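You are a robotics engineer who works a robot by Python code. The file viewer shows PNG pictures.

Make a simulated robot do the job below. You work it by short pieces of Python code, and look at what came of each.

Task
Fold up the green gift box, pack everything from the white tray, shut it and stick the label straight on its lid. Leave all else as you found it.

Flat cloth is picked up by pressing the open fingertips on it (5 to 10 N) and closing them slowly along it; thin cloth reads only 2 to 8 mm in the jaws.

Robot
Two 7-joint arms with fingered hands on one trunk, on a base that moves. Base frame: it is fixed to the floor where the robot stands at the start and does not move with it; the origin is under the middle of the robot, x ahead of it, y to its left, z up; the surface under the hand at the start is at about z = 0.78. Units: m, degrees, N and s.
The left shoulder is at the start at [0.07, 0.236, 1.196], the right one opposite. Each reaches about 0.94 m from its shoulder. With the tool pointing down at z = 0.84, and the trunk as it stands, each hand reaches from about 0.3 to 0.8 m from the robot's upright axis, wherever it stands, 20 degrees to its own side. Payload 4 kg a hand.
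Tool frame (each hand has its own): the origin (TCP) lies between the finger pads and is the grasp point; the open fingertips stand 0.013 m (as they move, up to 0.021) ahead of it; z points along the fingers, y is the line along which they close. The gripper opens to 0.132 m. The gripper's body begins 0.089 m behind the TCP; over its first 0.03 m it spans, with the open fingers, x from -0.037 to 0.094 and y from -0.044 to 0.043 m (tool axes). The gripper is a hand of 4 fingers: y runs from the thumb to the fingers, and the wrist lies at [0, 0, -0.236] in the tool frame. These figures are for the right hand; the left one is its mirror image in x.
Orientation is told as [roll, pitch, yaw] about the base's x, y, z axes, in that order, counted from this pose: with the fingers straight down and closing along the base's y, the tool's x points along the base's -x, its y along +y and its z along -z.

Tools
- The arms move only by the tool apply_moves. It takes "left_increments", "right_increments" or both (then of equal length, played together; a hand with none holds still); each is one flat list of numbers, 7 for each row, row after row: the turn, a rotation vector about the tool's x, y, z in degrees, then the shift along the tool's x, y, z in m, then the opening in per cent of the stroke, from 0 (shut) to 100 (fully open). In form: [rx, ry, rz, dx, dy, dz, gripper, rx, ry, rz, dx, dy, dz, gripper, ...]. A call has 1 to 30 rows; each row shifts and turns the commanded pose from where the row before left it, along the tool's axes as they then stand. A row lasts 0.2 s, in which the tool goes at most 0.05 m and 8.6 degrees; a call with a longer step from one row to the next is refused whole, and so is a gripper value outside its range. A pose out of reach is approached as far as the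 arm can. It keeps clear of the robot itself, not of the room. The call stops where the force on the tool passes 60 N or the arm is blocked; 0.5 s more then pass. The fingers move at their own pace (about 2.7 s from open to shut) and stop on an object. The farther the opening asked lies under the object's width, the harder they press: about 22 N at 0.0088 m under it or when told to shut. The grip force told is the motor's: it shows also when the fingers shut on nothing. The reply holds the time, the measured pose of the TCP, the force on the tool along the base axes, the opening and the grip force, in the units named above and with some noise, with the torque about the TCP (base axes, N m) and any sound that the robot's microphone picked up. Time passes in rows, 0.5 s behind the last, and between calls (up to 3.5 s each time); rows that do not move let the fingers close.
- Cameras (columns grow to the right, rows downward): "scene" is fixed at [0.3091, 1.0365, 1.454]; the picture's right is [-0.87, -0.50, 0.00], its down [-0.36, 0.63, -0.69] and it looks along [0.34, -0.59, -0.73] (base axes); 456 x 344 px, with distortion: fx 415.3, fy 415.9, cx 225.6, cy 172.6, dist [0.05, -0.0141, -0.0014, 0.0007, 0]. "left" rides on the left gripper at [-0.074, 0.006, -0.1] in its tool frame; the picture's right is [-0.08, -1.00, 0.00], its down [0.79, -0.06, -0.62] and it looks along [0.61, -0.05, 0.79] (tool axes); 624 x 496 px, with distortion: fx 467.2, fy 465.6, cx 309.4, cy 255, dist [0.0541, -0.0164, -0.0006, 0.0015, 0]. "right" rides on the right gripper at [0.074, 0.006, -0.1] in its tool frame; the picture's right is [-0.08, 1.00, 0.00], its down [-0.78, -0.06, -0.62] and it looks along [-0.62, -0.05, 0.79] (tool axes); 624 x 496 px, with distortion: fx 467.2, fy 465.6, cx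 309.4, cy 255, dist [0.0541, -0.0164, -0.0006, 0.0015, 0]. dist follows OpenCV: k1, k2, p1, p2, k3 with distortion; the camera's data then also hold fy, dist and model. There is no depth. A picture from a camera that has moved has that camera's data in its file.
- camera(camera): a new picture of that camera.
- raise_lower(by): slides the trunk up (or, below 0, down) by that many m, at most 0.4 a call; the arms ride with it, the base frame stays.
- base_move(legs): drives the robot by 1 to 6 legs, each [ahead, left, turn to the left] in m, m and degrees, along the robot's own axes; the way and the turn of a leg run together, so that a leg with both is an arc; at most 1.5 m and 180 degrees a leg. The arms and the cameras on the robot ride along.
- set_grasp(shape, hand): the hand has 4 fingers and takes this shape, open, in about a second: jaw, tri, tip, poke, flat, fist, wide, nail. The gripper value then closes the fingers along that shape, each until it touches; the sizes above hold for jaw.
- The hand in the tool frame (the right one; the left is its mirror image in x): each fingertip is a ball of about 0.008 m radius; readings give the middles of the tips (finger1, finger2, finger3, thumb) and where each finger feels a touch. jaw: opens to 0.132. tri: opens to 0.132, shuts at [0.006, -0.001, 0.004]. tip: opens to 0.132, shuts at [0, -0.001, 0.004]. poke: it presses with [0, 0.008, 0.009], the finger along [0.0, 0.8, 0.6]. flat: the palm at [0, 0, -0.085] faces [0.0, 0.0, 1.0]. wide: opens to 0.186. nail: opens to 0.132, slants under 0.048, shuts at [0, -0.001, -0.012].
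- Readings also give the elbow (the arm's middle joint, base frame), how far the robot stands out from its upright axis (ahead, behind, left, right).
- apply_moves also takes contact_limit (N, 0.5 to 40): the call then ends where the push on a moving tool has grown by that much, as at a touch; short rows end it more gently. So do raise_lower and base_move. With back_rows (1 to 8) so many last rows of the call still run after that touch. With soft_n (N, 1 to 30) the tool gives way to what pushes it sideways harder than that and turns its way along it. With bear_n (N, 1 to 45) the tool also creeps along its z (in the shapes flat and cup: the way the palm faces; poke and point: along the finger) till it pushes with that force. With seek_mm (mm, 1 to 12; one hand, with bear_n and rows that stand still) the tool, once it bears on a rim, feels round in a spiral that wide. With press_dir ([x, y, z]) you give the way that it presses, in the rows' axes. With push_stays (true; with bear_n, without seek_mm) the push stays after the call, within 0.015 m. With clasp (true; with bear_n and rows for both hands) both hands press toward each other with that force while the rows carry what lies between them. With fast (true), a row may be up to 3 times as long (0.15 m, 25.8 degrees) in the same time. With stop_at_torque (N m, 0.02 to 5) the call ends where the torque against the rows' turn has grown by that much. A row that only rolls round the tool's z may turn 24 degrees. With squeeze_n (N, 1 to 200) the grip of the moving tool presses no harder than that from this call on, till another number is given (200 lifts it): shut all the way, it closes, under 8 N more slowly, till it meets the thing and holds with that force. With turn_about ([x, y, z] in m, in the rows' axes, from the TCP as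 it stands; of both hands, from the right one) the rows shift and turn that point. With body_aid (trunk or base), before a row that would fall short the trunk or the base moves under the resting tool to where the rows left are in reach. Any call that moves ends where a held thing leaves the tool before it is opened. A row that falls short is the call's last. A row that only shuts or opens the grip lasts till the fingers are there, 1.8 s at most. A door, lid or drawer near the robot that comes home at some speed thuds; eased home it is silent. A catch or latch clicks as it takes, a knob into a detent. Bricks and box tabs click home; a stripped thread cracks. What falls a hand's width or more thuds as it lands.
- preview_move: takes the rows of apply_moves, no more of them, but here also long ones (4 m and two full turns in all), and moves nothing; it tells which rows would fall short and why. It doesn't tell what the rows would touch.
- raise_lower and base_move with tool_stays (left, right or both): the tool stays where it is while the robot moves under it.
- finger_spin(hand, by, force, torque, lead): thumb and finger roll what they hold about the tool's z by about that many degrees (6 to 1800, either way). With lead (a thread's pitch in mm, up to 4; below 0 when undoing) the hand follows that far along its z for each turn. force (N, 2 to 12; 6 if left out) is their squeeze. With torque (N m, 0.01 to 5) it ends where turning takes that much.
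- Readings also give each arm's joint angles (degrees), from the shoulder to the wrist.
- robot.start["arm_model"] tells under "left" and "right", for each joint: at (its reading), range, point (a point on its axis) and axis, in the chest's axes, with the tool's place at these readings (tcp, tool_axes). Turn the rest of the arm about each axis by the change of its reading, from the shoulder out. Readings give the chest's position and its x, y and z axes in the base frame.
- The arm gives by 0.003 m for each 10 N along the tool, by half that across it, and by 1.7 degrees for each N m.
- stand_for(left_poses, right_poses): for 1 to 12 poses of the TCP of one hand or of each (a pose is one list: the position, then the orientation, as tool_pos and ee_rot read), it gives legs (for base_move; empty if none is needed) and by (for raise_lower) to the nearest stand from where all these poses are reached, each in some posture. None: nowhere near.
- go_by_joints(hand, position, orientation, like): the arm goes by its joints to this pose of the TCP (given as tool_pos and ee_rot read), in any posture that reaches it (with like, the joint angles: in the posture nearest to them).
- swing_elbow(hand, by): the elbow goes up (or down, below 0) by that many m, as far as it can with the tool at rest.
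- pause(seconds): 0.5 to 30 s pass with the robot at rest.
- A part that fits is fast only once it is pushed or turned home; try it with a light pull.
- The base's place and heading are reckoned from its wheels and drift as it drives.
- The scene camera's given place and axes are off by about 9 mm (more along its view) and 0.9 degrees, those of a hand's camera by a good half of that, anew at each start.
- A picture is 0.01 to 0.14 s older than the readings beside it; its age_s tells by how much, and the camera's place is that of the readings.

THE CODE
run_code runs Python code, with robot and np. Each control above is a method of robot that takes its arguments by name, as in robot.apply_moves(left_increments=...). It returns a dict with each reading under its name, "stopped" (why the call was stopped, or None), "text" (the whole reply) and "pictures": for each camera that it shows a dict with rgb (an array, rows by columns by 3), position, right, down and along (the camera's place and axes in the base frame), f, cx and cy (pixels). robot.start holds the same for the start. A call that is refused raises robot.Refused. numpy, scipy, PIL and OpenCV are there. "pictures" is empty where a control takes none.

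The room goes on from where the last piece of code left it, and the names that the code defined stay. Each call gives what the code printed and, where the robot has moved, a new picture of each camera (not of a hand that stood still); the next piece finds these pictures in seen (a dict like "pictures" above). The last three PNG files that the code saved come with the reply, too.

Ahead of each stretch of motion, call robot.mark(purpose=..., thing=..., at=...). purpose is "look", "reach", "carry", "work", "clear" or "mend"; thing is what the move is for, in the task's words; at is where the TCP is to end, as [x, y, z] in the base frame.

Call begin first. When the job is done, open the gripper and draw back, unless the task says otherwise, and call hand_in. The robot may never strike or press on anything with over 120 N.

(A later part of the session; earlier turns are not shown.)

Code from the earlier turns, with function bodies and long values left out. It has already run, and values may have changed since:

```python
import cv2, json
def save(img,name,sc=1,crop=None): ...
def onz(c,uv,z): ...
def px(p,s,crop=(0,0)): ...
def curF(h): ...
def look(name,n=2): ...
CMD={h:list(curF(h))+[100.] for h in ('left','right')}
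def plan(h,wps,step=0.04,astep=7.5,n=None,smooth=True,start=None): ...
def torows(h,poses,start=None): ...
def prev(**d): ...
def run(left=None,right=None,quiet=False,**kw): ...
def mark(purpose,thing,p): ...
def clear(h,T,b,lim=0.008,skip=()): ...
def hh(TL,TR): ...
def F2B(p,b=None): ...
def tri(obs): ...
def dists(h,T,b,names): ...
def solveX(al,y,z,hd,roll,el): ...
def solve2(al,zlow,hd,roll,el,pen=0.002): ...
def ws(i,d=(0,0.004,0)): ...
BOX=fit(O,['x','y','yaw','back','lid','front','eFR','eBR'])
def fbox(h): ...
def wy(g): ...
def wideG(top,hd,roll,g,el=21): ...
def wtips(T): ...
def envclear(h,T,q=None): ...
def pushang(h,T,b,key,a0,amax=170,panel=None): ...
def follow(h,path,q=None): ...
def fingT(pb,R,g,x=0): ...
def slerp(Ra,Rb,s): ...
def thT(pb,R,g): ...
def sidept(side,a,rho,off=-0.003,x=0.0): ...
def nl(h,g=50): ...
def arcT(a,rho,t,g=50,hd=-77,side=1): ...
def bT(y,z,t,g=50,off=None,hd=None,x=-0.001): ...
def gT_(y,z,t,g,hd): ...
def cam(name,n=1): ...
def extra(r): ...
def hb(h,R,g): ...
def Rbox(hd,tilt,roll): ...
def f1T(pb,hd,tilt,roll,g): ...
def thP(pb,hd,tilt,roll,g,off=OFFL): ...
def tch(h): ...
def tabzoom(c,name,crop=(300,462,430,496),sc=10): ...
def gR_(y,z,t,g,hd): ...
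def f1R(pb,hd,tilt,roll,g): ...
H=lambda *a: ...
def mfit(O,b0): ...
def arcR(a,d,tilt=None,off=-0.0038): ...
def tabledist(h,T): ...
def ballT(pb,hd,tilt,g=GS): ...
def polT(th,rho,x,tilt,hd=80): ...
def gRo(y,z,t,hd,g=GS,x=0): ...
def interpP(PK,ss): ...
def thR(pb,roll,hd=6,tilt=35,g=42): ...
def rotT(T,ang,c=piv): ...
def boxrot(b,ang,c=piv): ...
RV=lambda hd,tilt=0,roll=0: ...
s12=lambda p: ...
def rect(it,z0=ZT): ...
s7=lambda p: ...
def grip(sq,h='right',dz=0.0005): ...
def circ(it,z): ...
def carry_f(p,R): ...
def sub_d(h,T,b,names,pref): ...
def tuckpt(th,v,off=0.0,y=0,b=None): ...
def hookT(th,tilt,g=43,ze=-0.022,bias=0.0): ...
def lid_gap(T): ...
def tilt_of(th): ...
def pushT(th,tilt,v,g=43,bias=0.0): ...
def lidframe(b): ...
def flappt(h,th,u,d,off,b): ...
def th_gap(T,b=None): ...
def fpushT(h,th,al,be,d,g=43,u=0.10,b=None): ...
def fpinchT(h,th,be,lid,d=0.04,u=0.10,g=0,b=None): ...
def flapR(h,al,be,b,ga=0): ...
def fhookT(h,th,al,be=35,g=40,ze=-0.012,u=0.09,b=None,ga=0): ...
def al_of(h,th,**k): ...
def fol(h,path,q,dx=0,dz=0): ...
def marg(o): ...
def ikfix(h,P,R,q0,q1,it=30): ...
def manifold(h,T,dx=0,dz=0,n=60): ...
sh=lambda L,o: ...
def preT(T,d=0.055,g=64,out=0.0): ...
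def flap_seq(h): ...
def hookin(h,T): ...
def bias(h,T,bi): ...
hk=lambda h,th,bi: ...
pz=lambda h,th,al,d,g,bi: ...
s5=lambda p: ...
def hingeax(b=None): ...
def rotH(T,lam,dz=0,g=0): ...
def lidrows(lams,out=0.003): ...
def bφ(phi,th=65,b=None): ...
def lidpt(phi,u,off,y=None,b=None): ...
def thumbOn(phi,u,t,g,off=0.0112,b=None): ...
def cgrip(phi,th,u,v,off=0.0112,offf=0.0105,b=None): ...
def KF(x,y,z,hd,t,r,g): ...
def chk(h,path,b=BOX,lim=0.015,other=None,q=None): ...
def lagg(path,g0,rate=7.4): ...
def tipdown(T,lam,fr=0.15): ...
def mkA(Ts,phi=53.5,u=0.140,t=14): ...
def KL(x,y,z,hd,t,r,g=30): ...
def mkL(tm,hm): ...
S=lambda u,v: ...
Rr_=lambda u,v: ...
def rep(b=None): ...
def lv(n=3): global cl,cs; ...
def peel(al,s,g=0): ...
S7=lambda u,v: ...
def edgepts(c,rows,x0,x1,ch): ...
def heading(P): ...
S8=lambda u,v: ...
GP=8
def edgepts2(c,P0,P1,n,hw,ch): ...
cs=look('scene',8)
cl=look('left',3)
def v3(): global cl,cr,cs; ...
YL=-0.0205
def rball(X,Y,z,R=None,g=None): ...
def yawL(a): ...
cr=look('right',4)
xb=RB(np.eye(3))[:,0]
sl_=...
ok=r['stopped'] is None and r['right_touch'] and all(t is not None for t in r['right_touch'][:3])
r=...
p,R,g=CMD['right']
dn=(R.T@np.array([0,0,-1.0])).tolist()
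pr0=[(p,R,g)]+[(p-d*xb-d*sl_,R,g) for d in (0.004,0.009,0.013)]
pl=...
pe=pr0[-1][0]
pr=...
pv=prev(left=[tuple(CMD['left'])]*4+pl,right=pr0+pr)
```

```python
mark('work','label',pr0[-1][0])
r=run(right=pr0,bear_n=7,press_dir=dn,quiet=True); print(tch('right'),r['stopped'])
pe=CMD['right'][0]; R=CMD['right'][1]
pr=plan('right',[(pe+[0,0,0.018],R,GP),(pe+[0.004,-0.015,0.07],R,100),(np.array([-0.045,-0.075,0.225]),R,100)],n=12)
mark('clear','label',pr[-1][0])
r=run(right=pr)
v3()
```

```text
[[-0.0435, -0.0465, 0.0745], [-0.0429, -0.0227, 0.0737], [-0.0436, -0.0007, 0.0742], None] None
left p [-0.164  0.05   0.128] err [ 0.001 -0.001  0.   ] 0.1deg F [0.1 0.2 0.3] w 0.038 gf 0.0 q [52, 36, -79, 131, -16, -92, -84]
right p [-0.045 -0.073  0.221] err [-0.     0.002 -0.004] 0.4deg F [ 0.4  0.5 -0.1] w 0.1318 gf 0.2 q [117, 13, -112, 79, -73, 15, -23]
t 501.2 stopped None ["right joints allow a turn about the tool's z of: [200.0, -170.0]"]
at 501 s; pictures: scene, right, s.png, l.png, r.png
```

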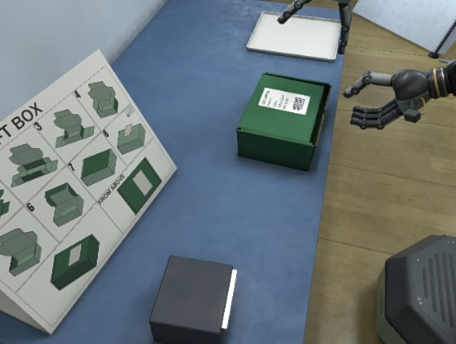

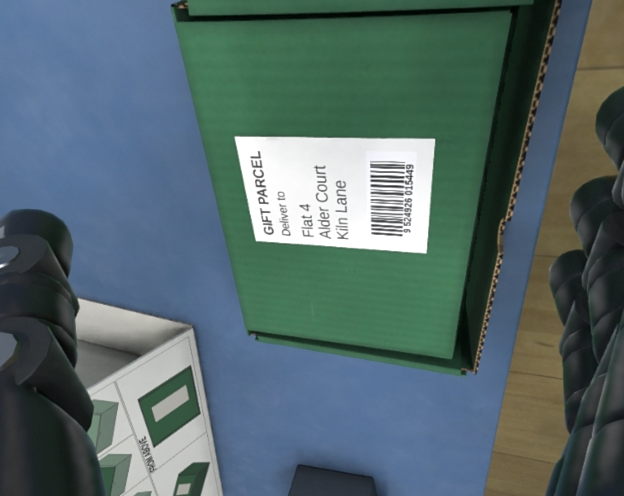

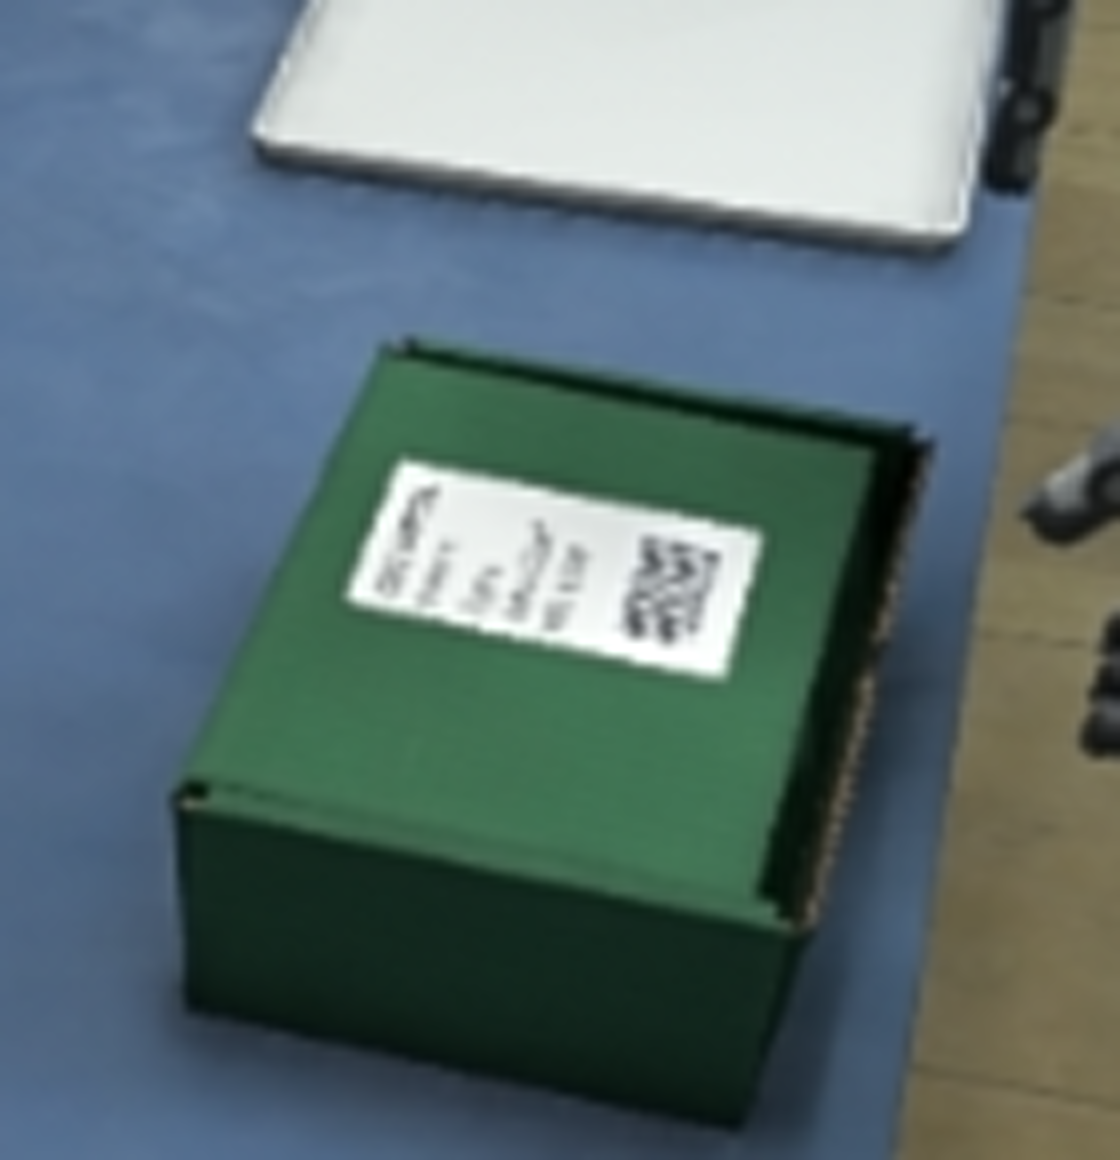

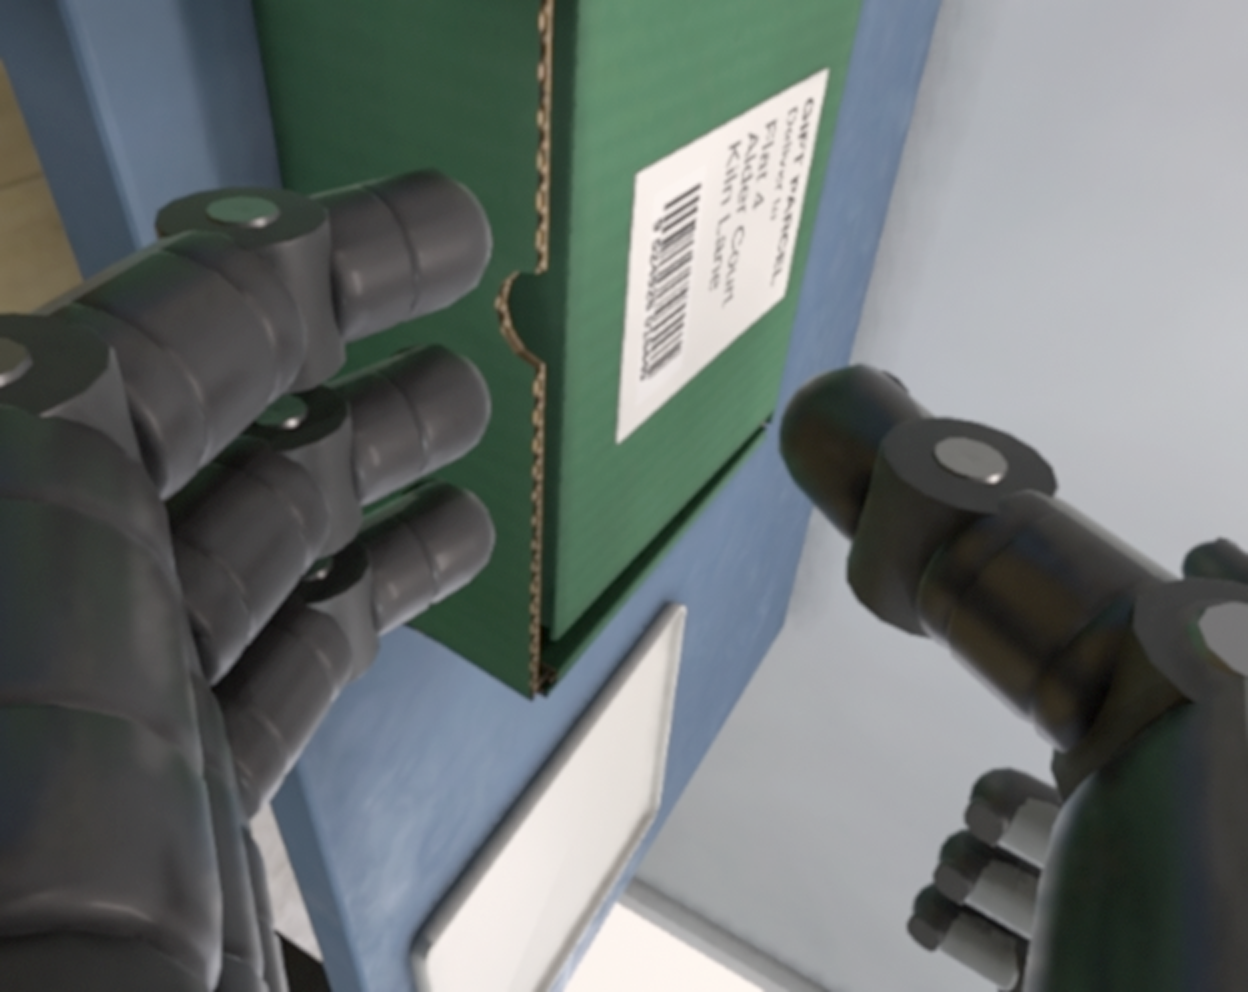

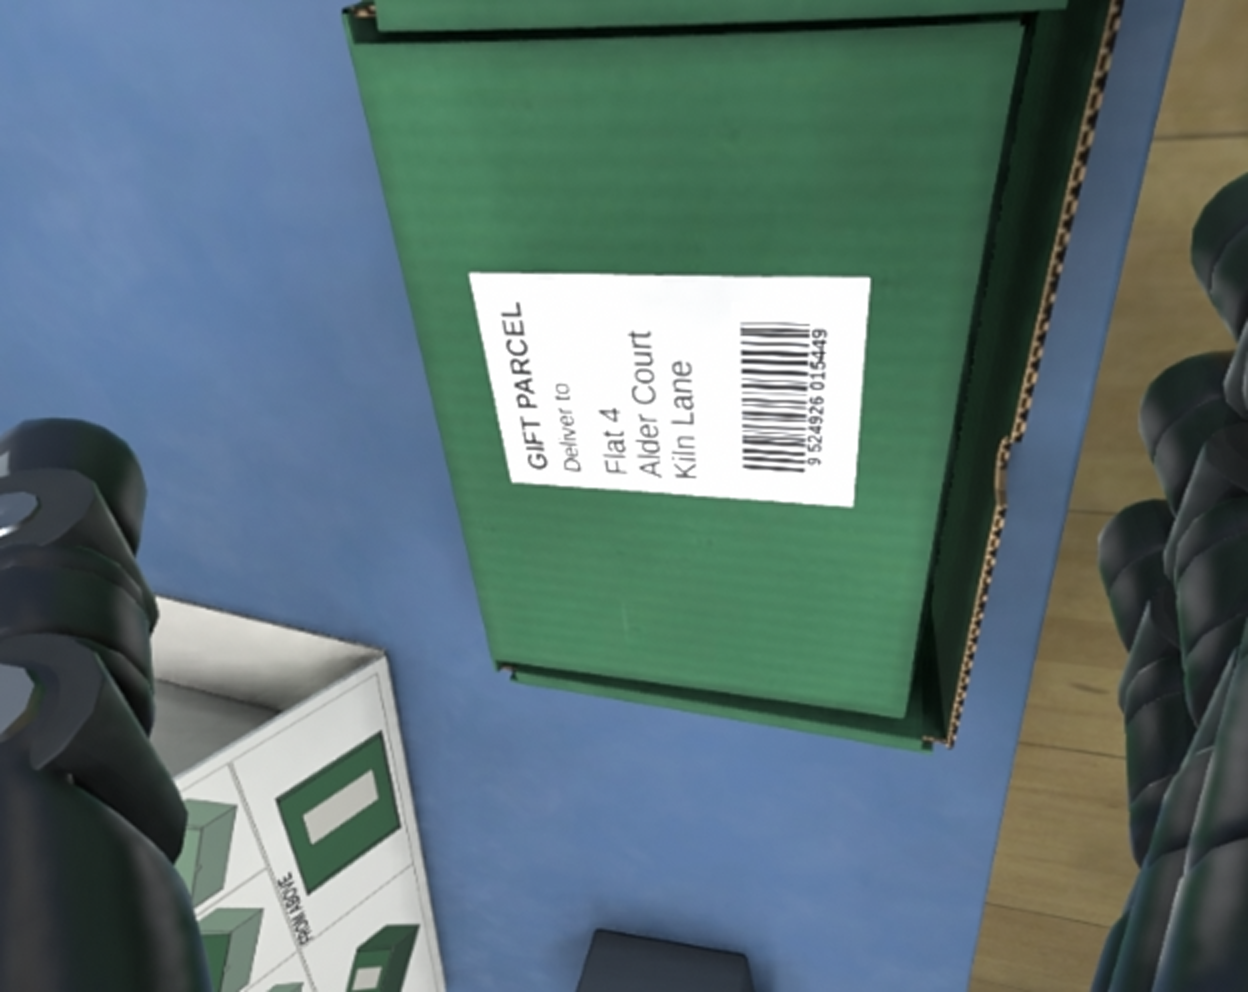

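```python
def plane_pts(c,uv):
    out=[]
    for q in uv:
        z=0.075
        for _ in range(3):
            P=onz(c,np.array([q]),z)[0]; z=0.0762+0.028*(F2B(P)[0]-0.048)
        out.append(F2B(P))
    return np.array(out)
Lb=plane_pts(cr,px([(469,272),(870,277),(853,507),(511,482)],2)); print(Lb.round(4))
Ld=plane_pts(cr,px([(349,42),(1022,25),(905,717),(494,660)],2)); print(Ld.round(4))
ang=lambda a,b:np.degrees(np.arctan2(*(a-b)[1::-1]))
print('label long edges',ang(Lb[0],Lb[1]).round(2),ang(Lb[3],Lb[2]).round(2),'short',(ang(Lb[3],Lb[0])-90).round(2),(ang(Lb[2],Lb[1])-90).round(2))
print('lid sides',ang(Ld[0],Ld[1]).round(2),ang(Ld[3],Ld[2]).round(2),'ends',(ang(Ld[3],Ld[0])-90).round(2),(ang(Ld[2],Ld[1])-90).round(2))
for nm,o in (('lidFR',[(cr,px((1022,25),2)),(cl,px((552,638),2))]),('frontR',[(cs,S8(931,440)),(cl,px((535,697),2))]),('frontL',[(cs,S8(803,930)),(cr,px((951,745),2))]),('labNL',[(cr,px((853,507),2)),(cl,px((636,175),2))]),('labNR',[(cr,px((870,277),2)),(cl,px((617,443),2))]),('labFL',[(cr,px((511,482),2)),(cl,px((829,68),2))]),('labFR',[(cr,px((469,272),2)),(cl,px((784,296),2))])):
    P,e=tri(o); print(nm,F2B(P).round(4),e)
print('bottom FL',F2B(onz(cs,S8(741,1127)[None],-0.002)[0]).round(4))
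s0=robot.start['pictures']['scene']['rgb'] if 'pictures' in robot.start else robot.start['scene']['rgb']
save(np.concatenate([s0,cs['rgb']],1),'cmp.png',2)
save(cv2.absdiff(s0,cs['rgb']),'diff.png',2)
```

```text
[[ 0.067 -0.059  0.077]
 [-0.048 -0.06   0.073]
 [-0.049  0.016  0.073]
 [ 0.066  0.018  0.077]]
[[ 0.088 -0.121  0.077]
 [-0.074 -0.118  0.073]
 [-0.073  0.111  0.073]
 [ 0.089  0.111  0.077]]
label long edges 0.68 0.74 short 0.52 0.78
lid sides -0.81 -0.14 ends -0.16 -0.24
lidFR [-0.074 -0.117  0.071] [2.8, 1.6]
frontR [-0.092 -0.119  0.078] [0.2, 0.8]
frontL [-0.089  0.122  0.073] [0.5, 1.6]
labNL [-0.048  0.018  0.074] [2.4, 3.3]
labNR [-0.047 -0.059  0.073] [3.1, 2.6]
labFL [0.067 0.019 0.076] [1.2, 1.5]
labFR [ 0.068 -0.058  0.076] [1.4, 1.2]
bottom FL [-0.083  0.124 -0.002]
at 501 s; pictures: cmp.png, diff.png
```

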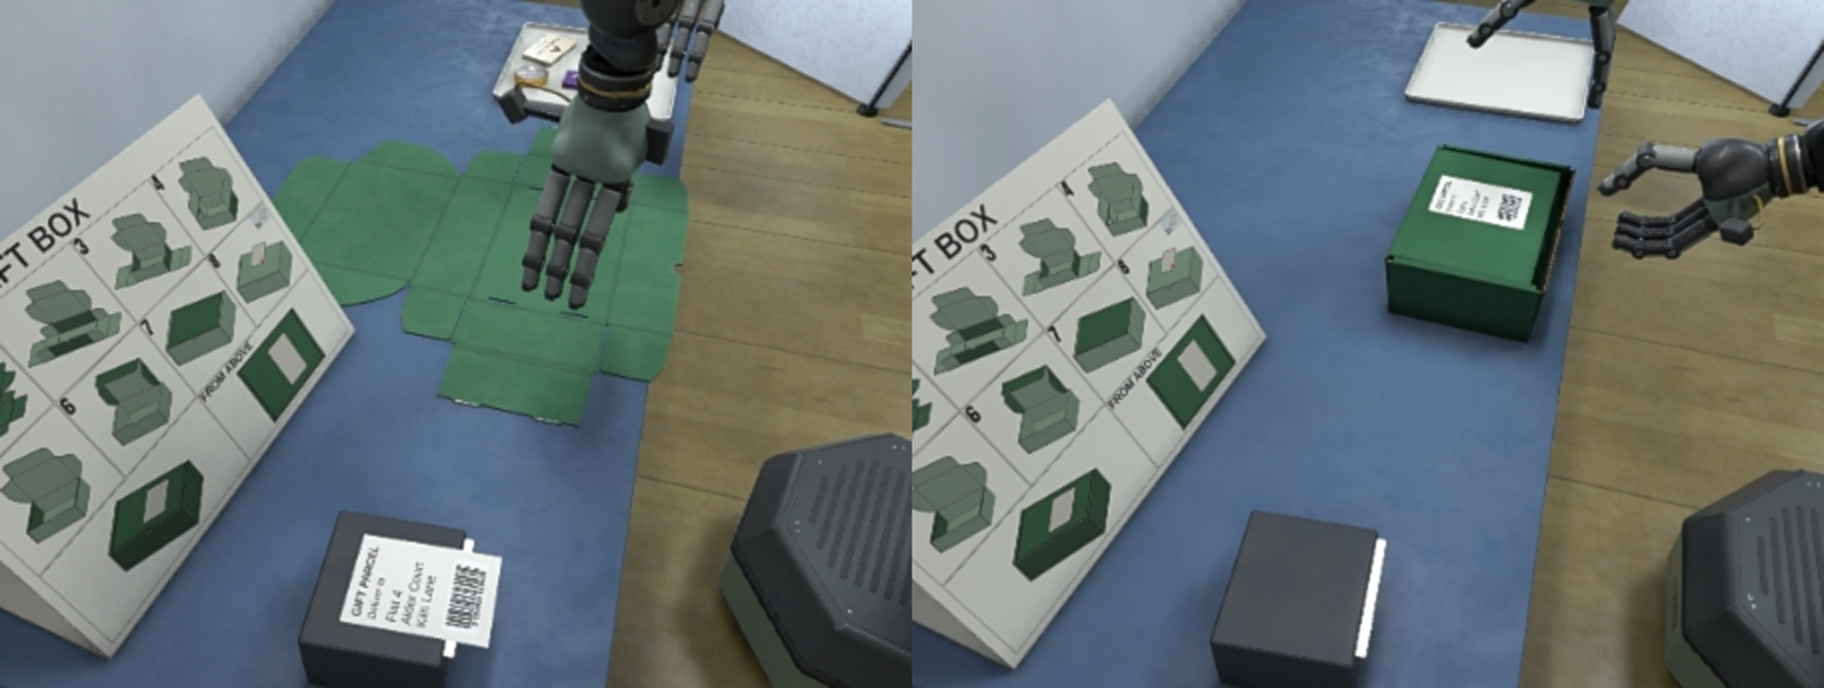

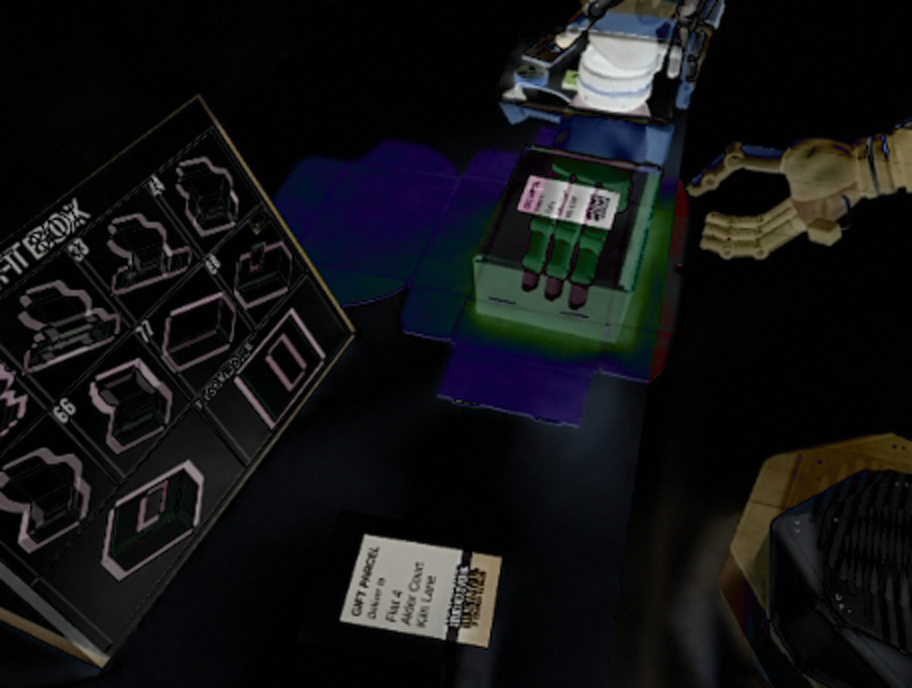

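```python
a=onz(cs,px([(355,330),(107,658)],2),-0.0025); b_=onz(cs,px([(1266-912,337),(1016-912,668)],2),-0.0025)
print('card shift',(b_-a).round(4))
CMD['left']=list(curF('left'))+[30]; R=CMD['left'][1]
pl=plan('left',[(np.array([-0.150,0.11,0.175]),R,100),(np.array([-0.115,0.24,0.235]),R,100)],n=11)
Q=chk('left',lagg(pl,30),BOX,0.03,other=tuple(CMD['right'])); print(envclear('left',pl[-1],Q[-1][0]))
pv=prev(left=pl)
if 'every row' in pv['text']:
    mark('clear','gift box',pl[-1][0])
    r=run(left=pl)
    print(clear('left',tuple(CMD['left']),BOX,0.14)[:3],clear('right',tuple(CMD['right']),BOX,0.14)[:4])
    cs=look('scene',6); save(cs['rgb'],'s.png',2)
    cr=look('right',3); save(cr['rgb'],'r.png',2)
```

```text
card shift [[-0.003  0.011  0.   ]
 [-0.002  0.008  0.   ]]
0 [-0.161  0.065  0.141] g37 [48, 39, -73, 133, -15, -90, -89] e0 [] thmid-f3mid 104
1 [-0.157  0.081  0.154] g45 [43, 40, -66, 134, -12, -89, -97] e0 [] thdist-f3mid 115
2 [-0.153  0.097  0.166] g52 [37, 41, -58, 136, -9, -88, -106] e0 [] thdist-f3mid 128
3 [-0.149  0.113  0.177] g60 [30, 40, -50, 137, -6, -87, -116] e0 [] thdist-f3mid 143
4 [-0.145  0.13   0.187] g67 [23, 36, -40, 138, -2, -86, -127] e0 [] thmid-f3prox 159
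5 [-0.14   0.148  0.196] g74 [16, 30, -30, 139, -1, -85, -139] e0 [] sidebox-f3prox 174
6 [-0.136  0.165  0.206] g82 [10, 22, -20, 139, -1, -85, -151] e0 [] sidebox-f3prox 186
7 [-0.131  0.183  0.214] g89 [8, 11, -11, 139, -3, -86, -163] e0 [] sidebox-f3prox 200
8 [-0.126  0.202  0.222] g97 [8, -9, 6, 139, -27, -87, -165] e0 [] sidebox-f3prox 215
9 [-0.12   0.221  0.229] g100 [14, -23, 19, 138, -39, -89, -171] e0 [] sidebox-f3prox 230
10 [-0.115  0.24   0.235] g100 [17, -23, 23, 137, -41, -89, -172] e9 [] sidebox-f3prox 247
card f3tip 376 disp f1tip 239
11 rows: left hand would fall short: row 10, 11 (row 10: the arm would meet the robot's body; short by 0.014 m and 0.0 degrees; another posture of the arm reaches the last pose; with body_aid the robot looks for a place from which the rows are in reach)
left fingertips at the last pose, as now bent (base frame): [[0.426, 0.462, 0.993], [0.43, 0.439, 0.993], [0.435, 0.417, 0.993], [0.456, 0.445, 1.043]]
at 501 s; pictures: scene
```

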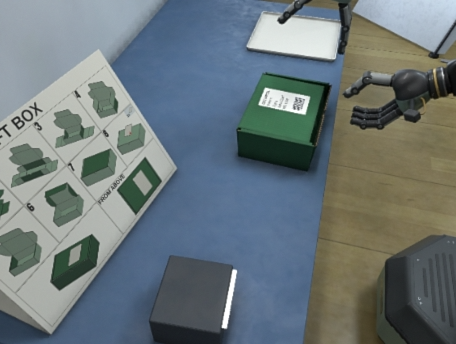

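```python
best=None
for nm,wp in (('a',[(np.array([-0.152,0.14,0.142]),Rbox(4,54,0),100),(np.array([-0.125,0.30,0.165]),Rbox(10,50,0),100)]),
              ('b',[(np.array([-0.152,0.14,0.150]),Rbox(4,52,0),100),(np.array([-0.12,0.29,0.19]),Rbox(10,42,0),100)])):
    pl=plan('left',wp,n=11); Q=follow('left',pl); pv=robot.preview_move(left_increments=torows('left',pl))
    print(nm,[q[0].round(0).astype(int).tolist() for q in Q[2::2]],pv['text'].split('\n')[0][:120],[clear('left',T,BOX,0.03) for T in lagg(pl,30)],envclear('left',pl[-1],Q[-1][0]))
    if best is None and 'every row' in pv['text']: best=pl
print(best is not None)
```

```text
a [[33, 40, -57, 134, -6, -91, -107], [21, 38, -41, 135, 0, -90, -123], [11, 31, -25, 136, 3, -89, -141], [5, 18, -9, 135, 0, -89, -156], [7, 3, 9, 133, -15, -90, -163]] every row is in reach [[], [], [], [], [], [], [], [], [], [], []] card thtip 348 disp f1tip 192
b [[30, 37, -52, 134, -4, -93, -114], [19, 31, -35, 135, 2, -95, -133], [13, 21, -20, 135, 4, -97, -151], [13, 12, -8, 133, 2, -101, -163], [19, -3, 11, 130, -20, -106, -165]] every row is in reach [[], [], [], [], [], [], [], [], [], [], []] card thtip 345 disp f1tip 210
True
at 501 s; pictures: scene
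```

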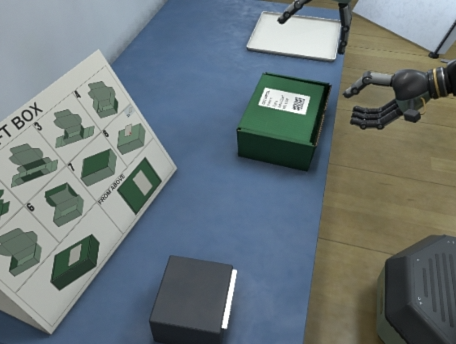

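```python
mark('clear','gift box',best[-1][0])
r=run(left=best)
print(clear('left',tuple(CMD['left']),BOX,0.14)[:3],clear('right',tuple(CMD['right']),BOX,0.14)[:4])
cs=look('scene',6); save(cs['rgb'],'s.png',3)
cr=look('right',3); save(cr['rgb'],'r.png',2)
```

```text
left p [-0.125  0.299  0.166] err [ 0.    -0.001  0.001] 0.3deg F [ 0.4 -0.7  0.4] w 0.1319 gf 0.1 q [7, 9, 1, 134, 5, -91, -173]
right p [-0.045 -0.073  0.221] err [ 0.     0.002 -0.004] 0.4deg F [-0.9 -0.1 -0.9] w 0.1318 gf 0.2 q [117, 13, -112, 79, -73, 15, -23]
t 504.7 stopped None ["left joints allow a turn about the tool's z of: [10.0, -360.0]"]
['front:f3tip 131o', 'eFL:f3tip 131o', 'sL:f3tip 129o'] ['front:f1tip 117i', 'lid:f2tip 122o', 'tuck:f2tip 122o', 'eFR:f1tip 117i']
at 505 s; pictures: scene, left, s.png, r.png
```

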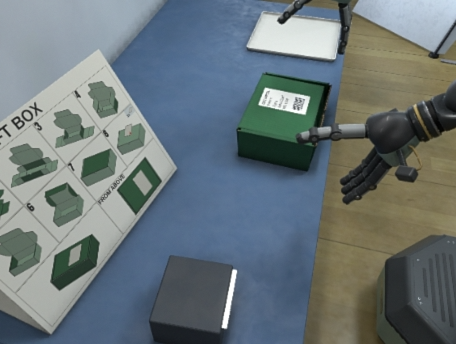

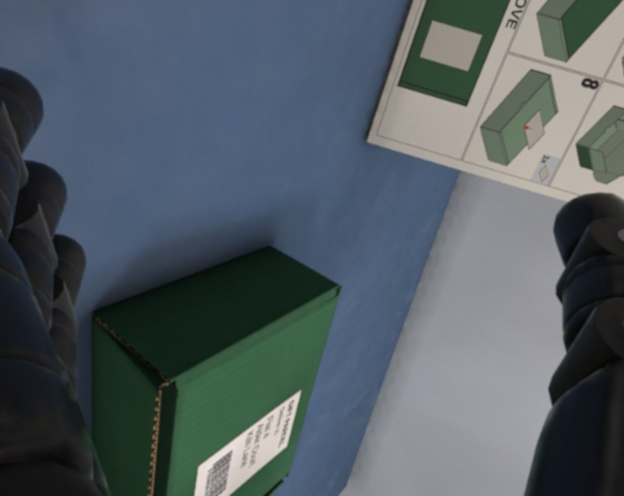

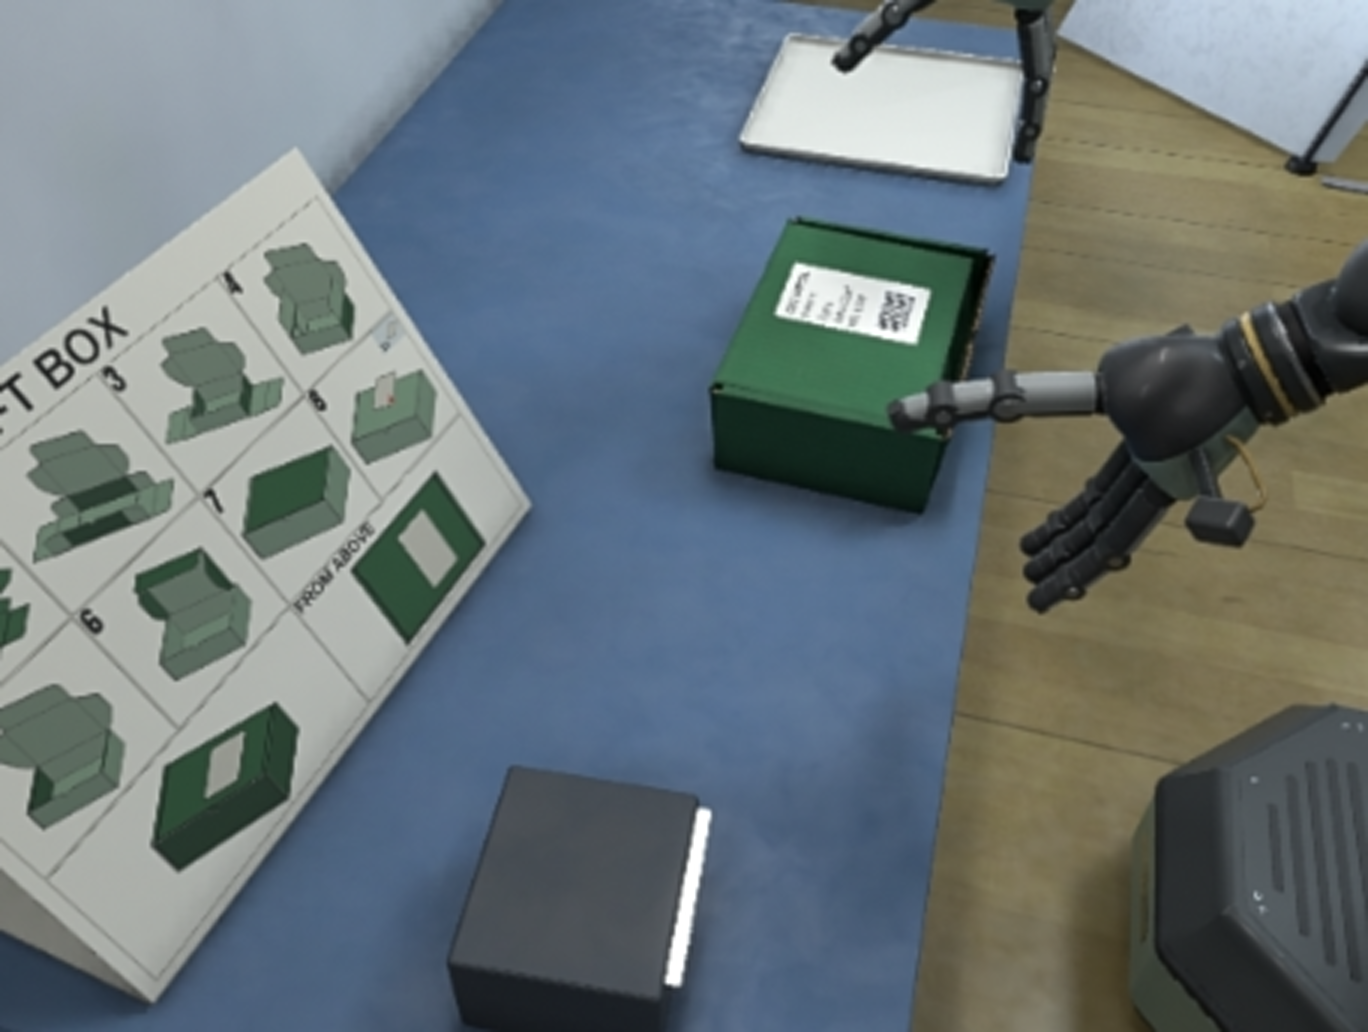

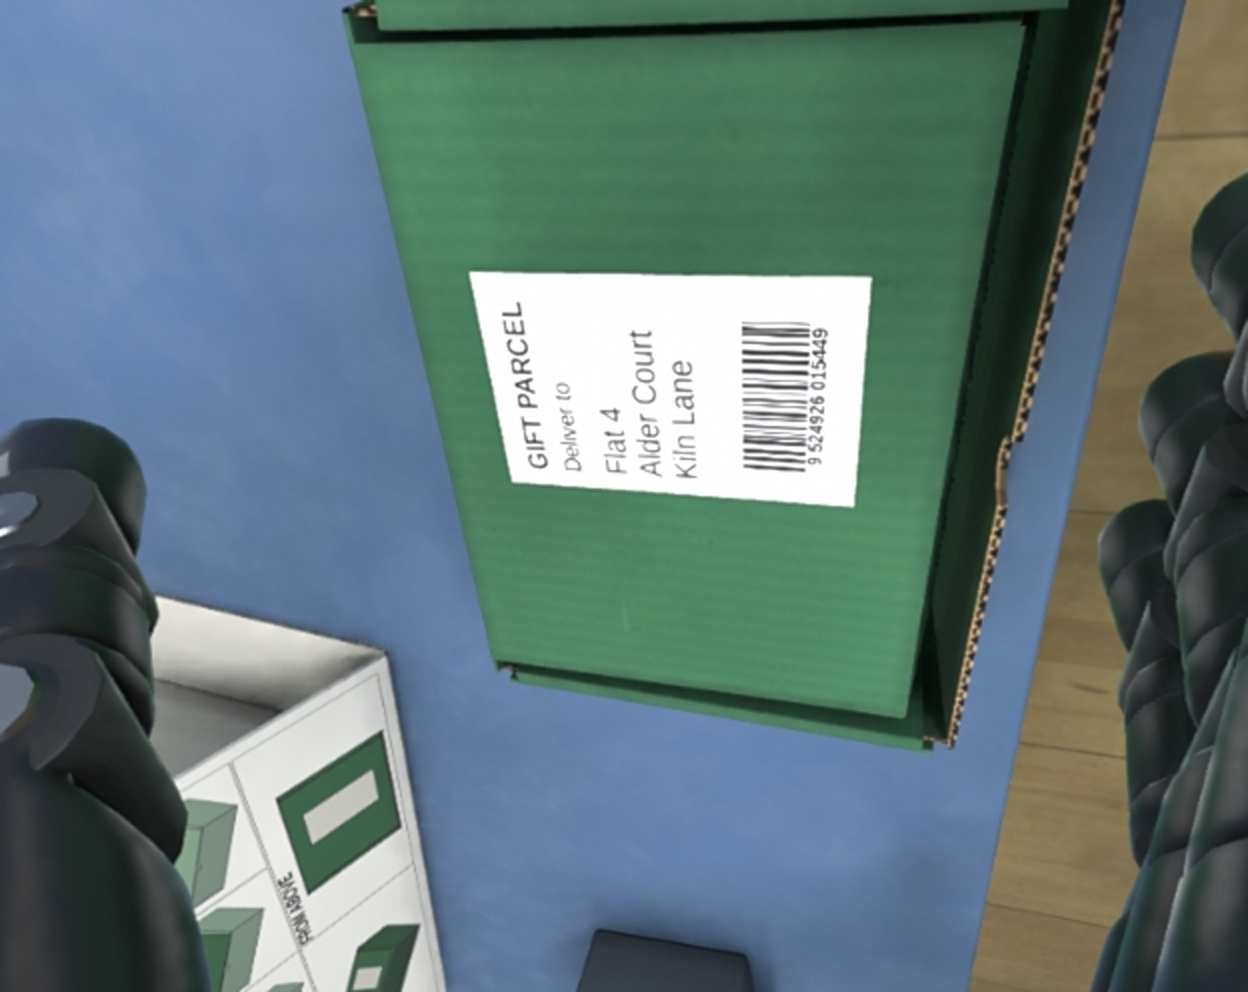

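Request:
hand_in()

```text
Handed in.
```

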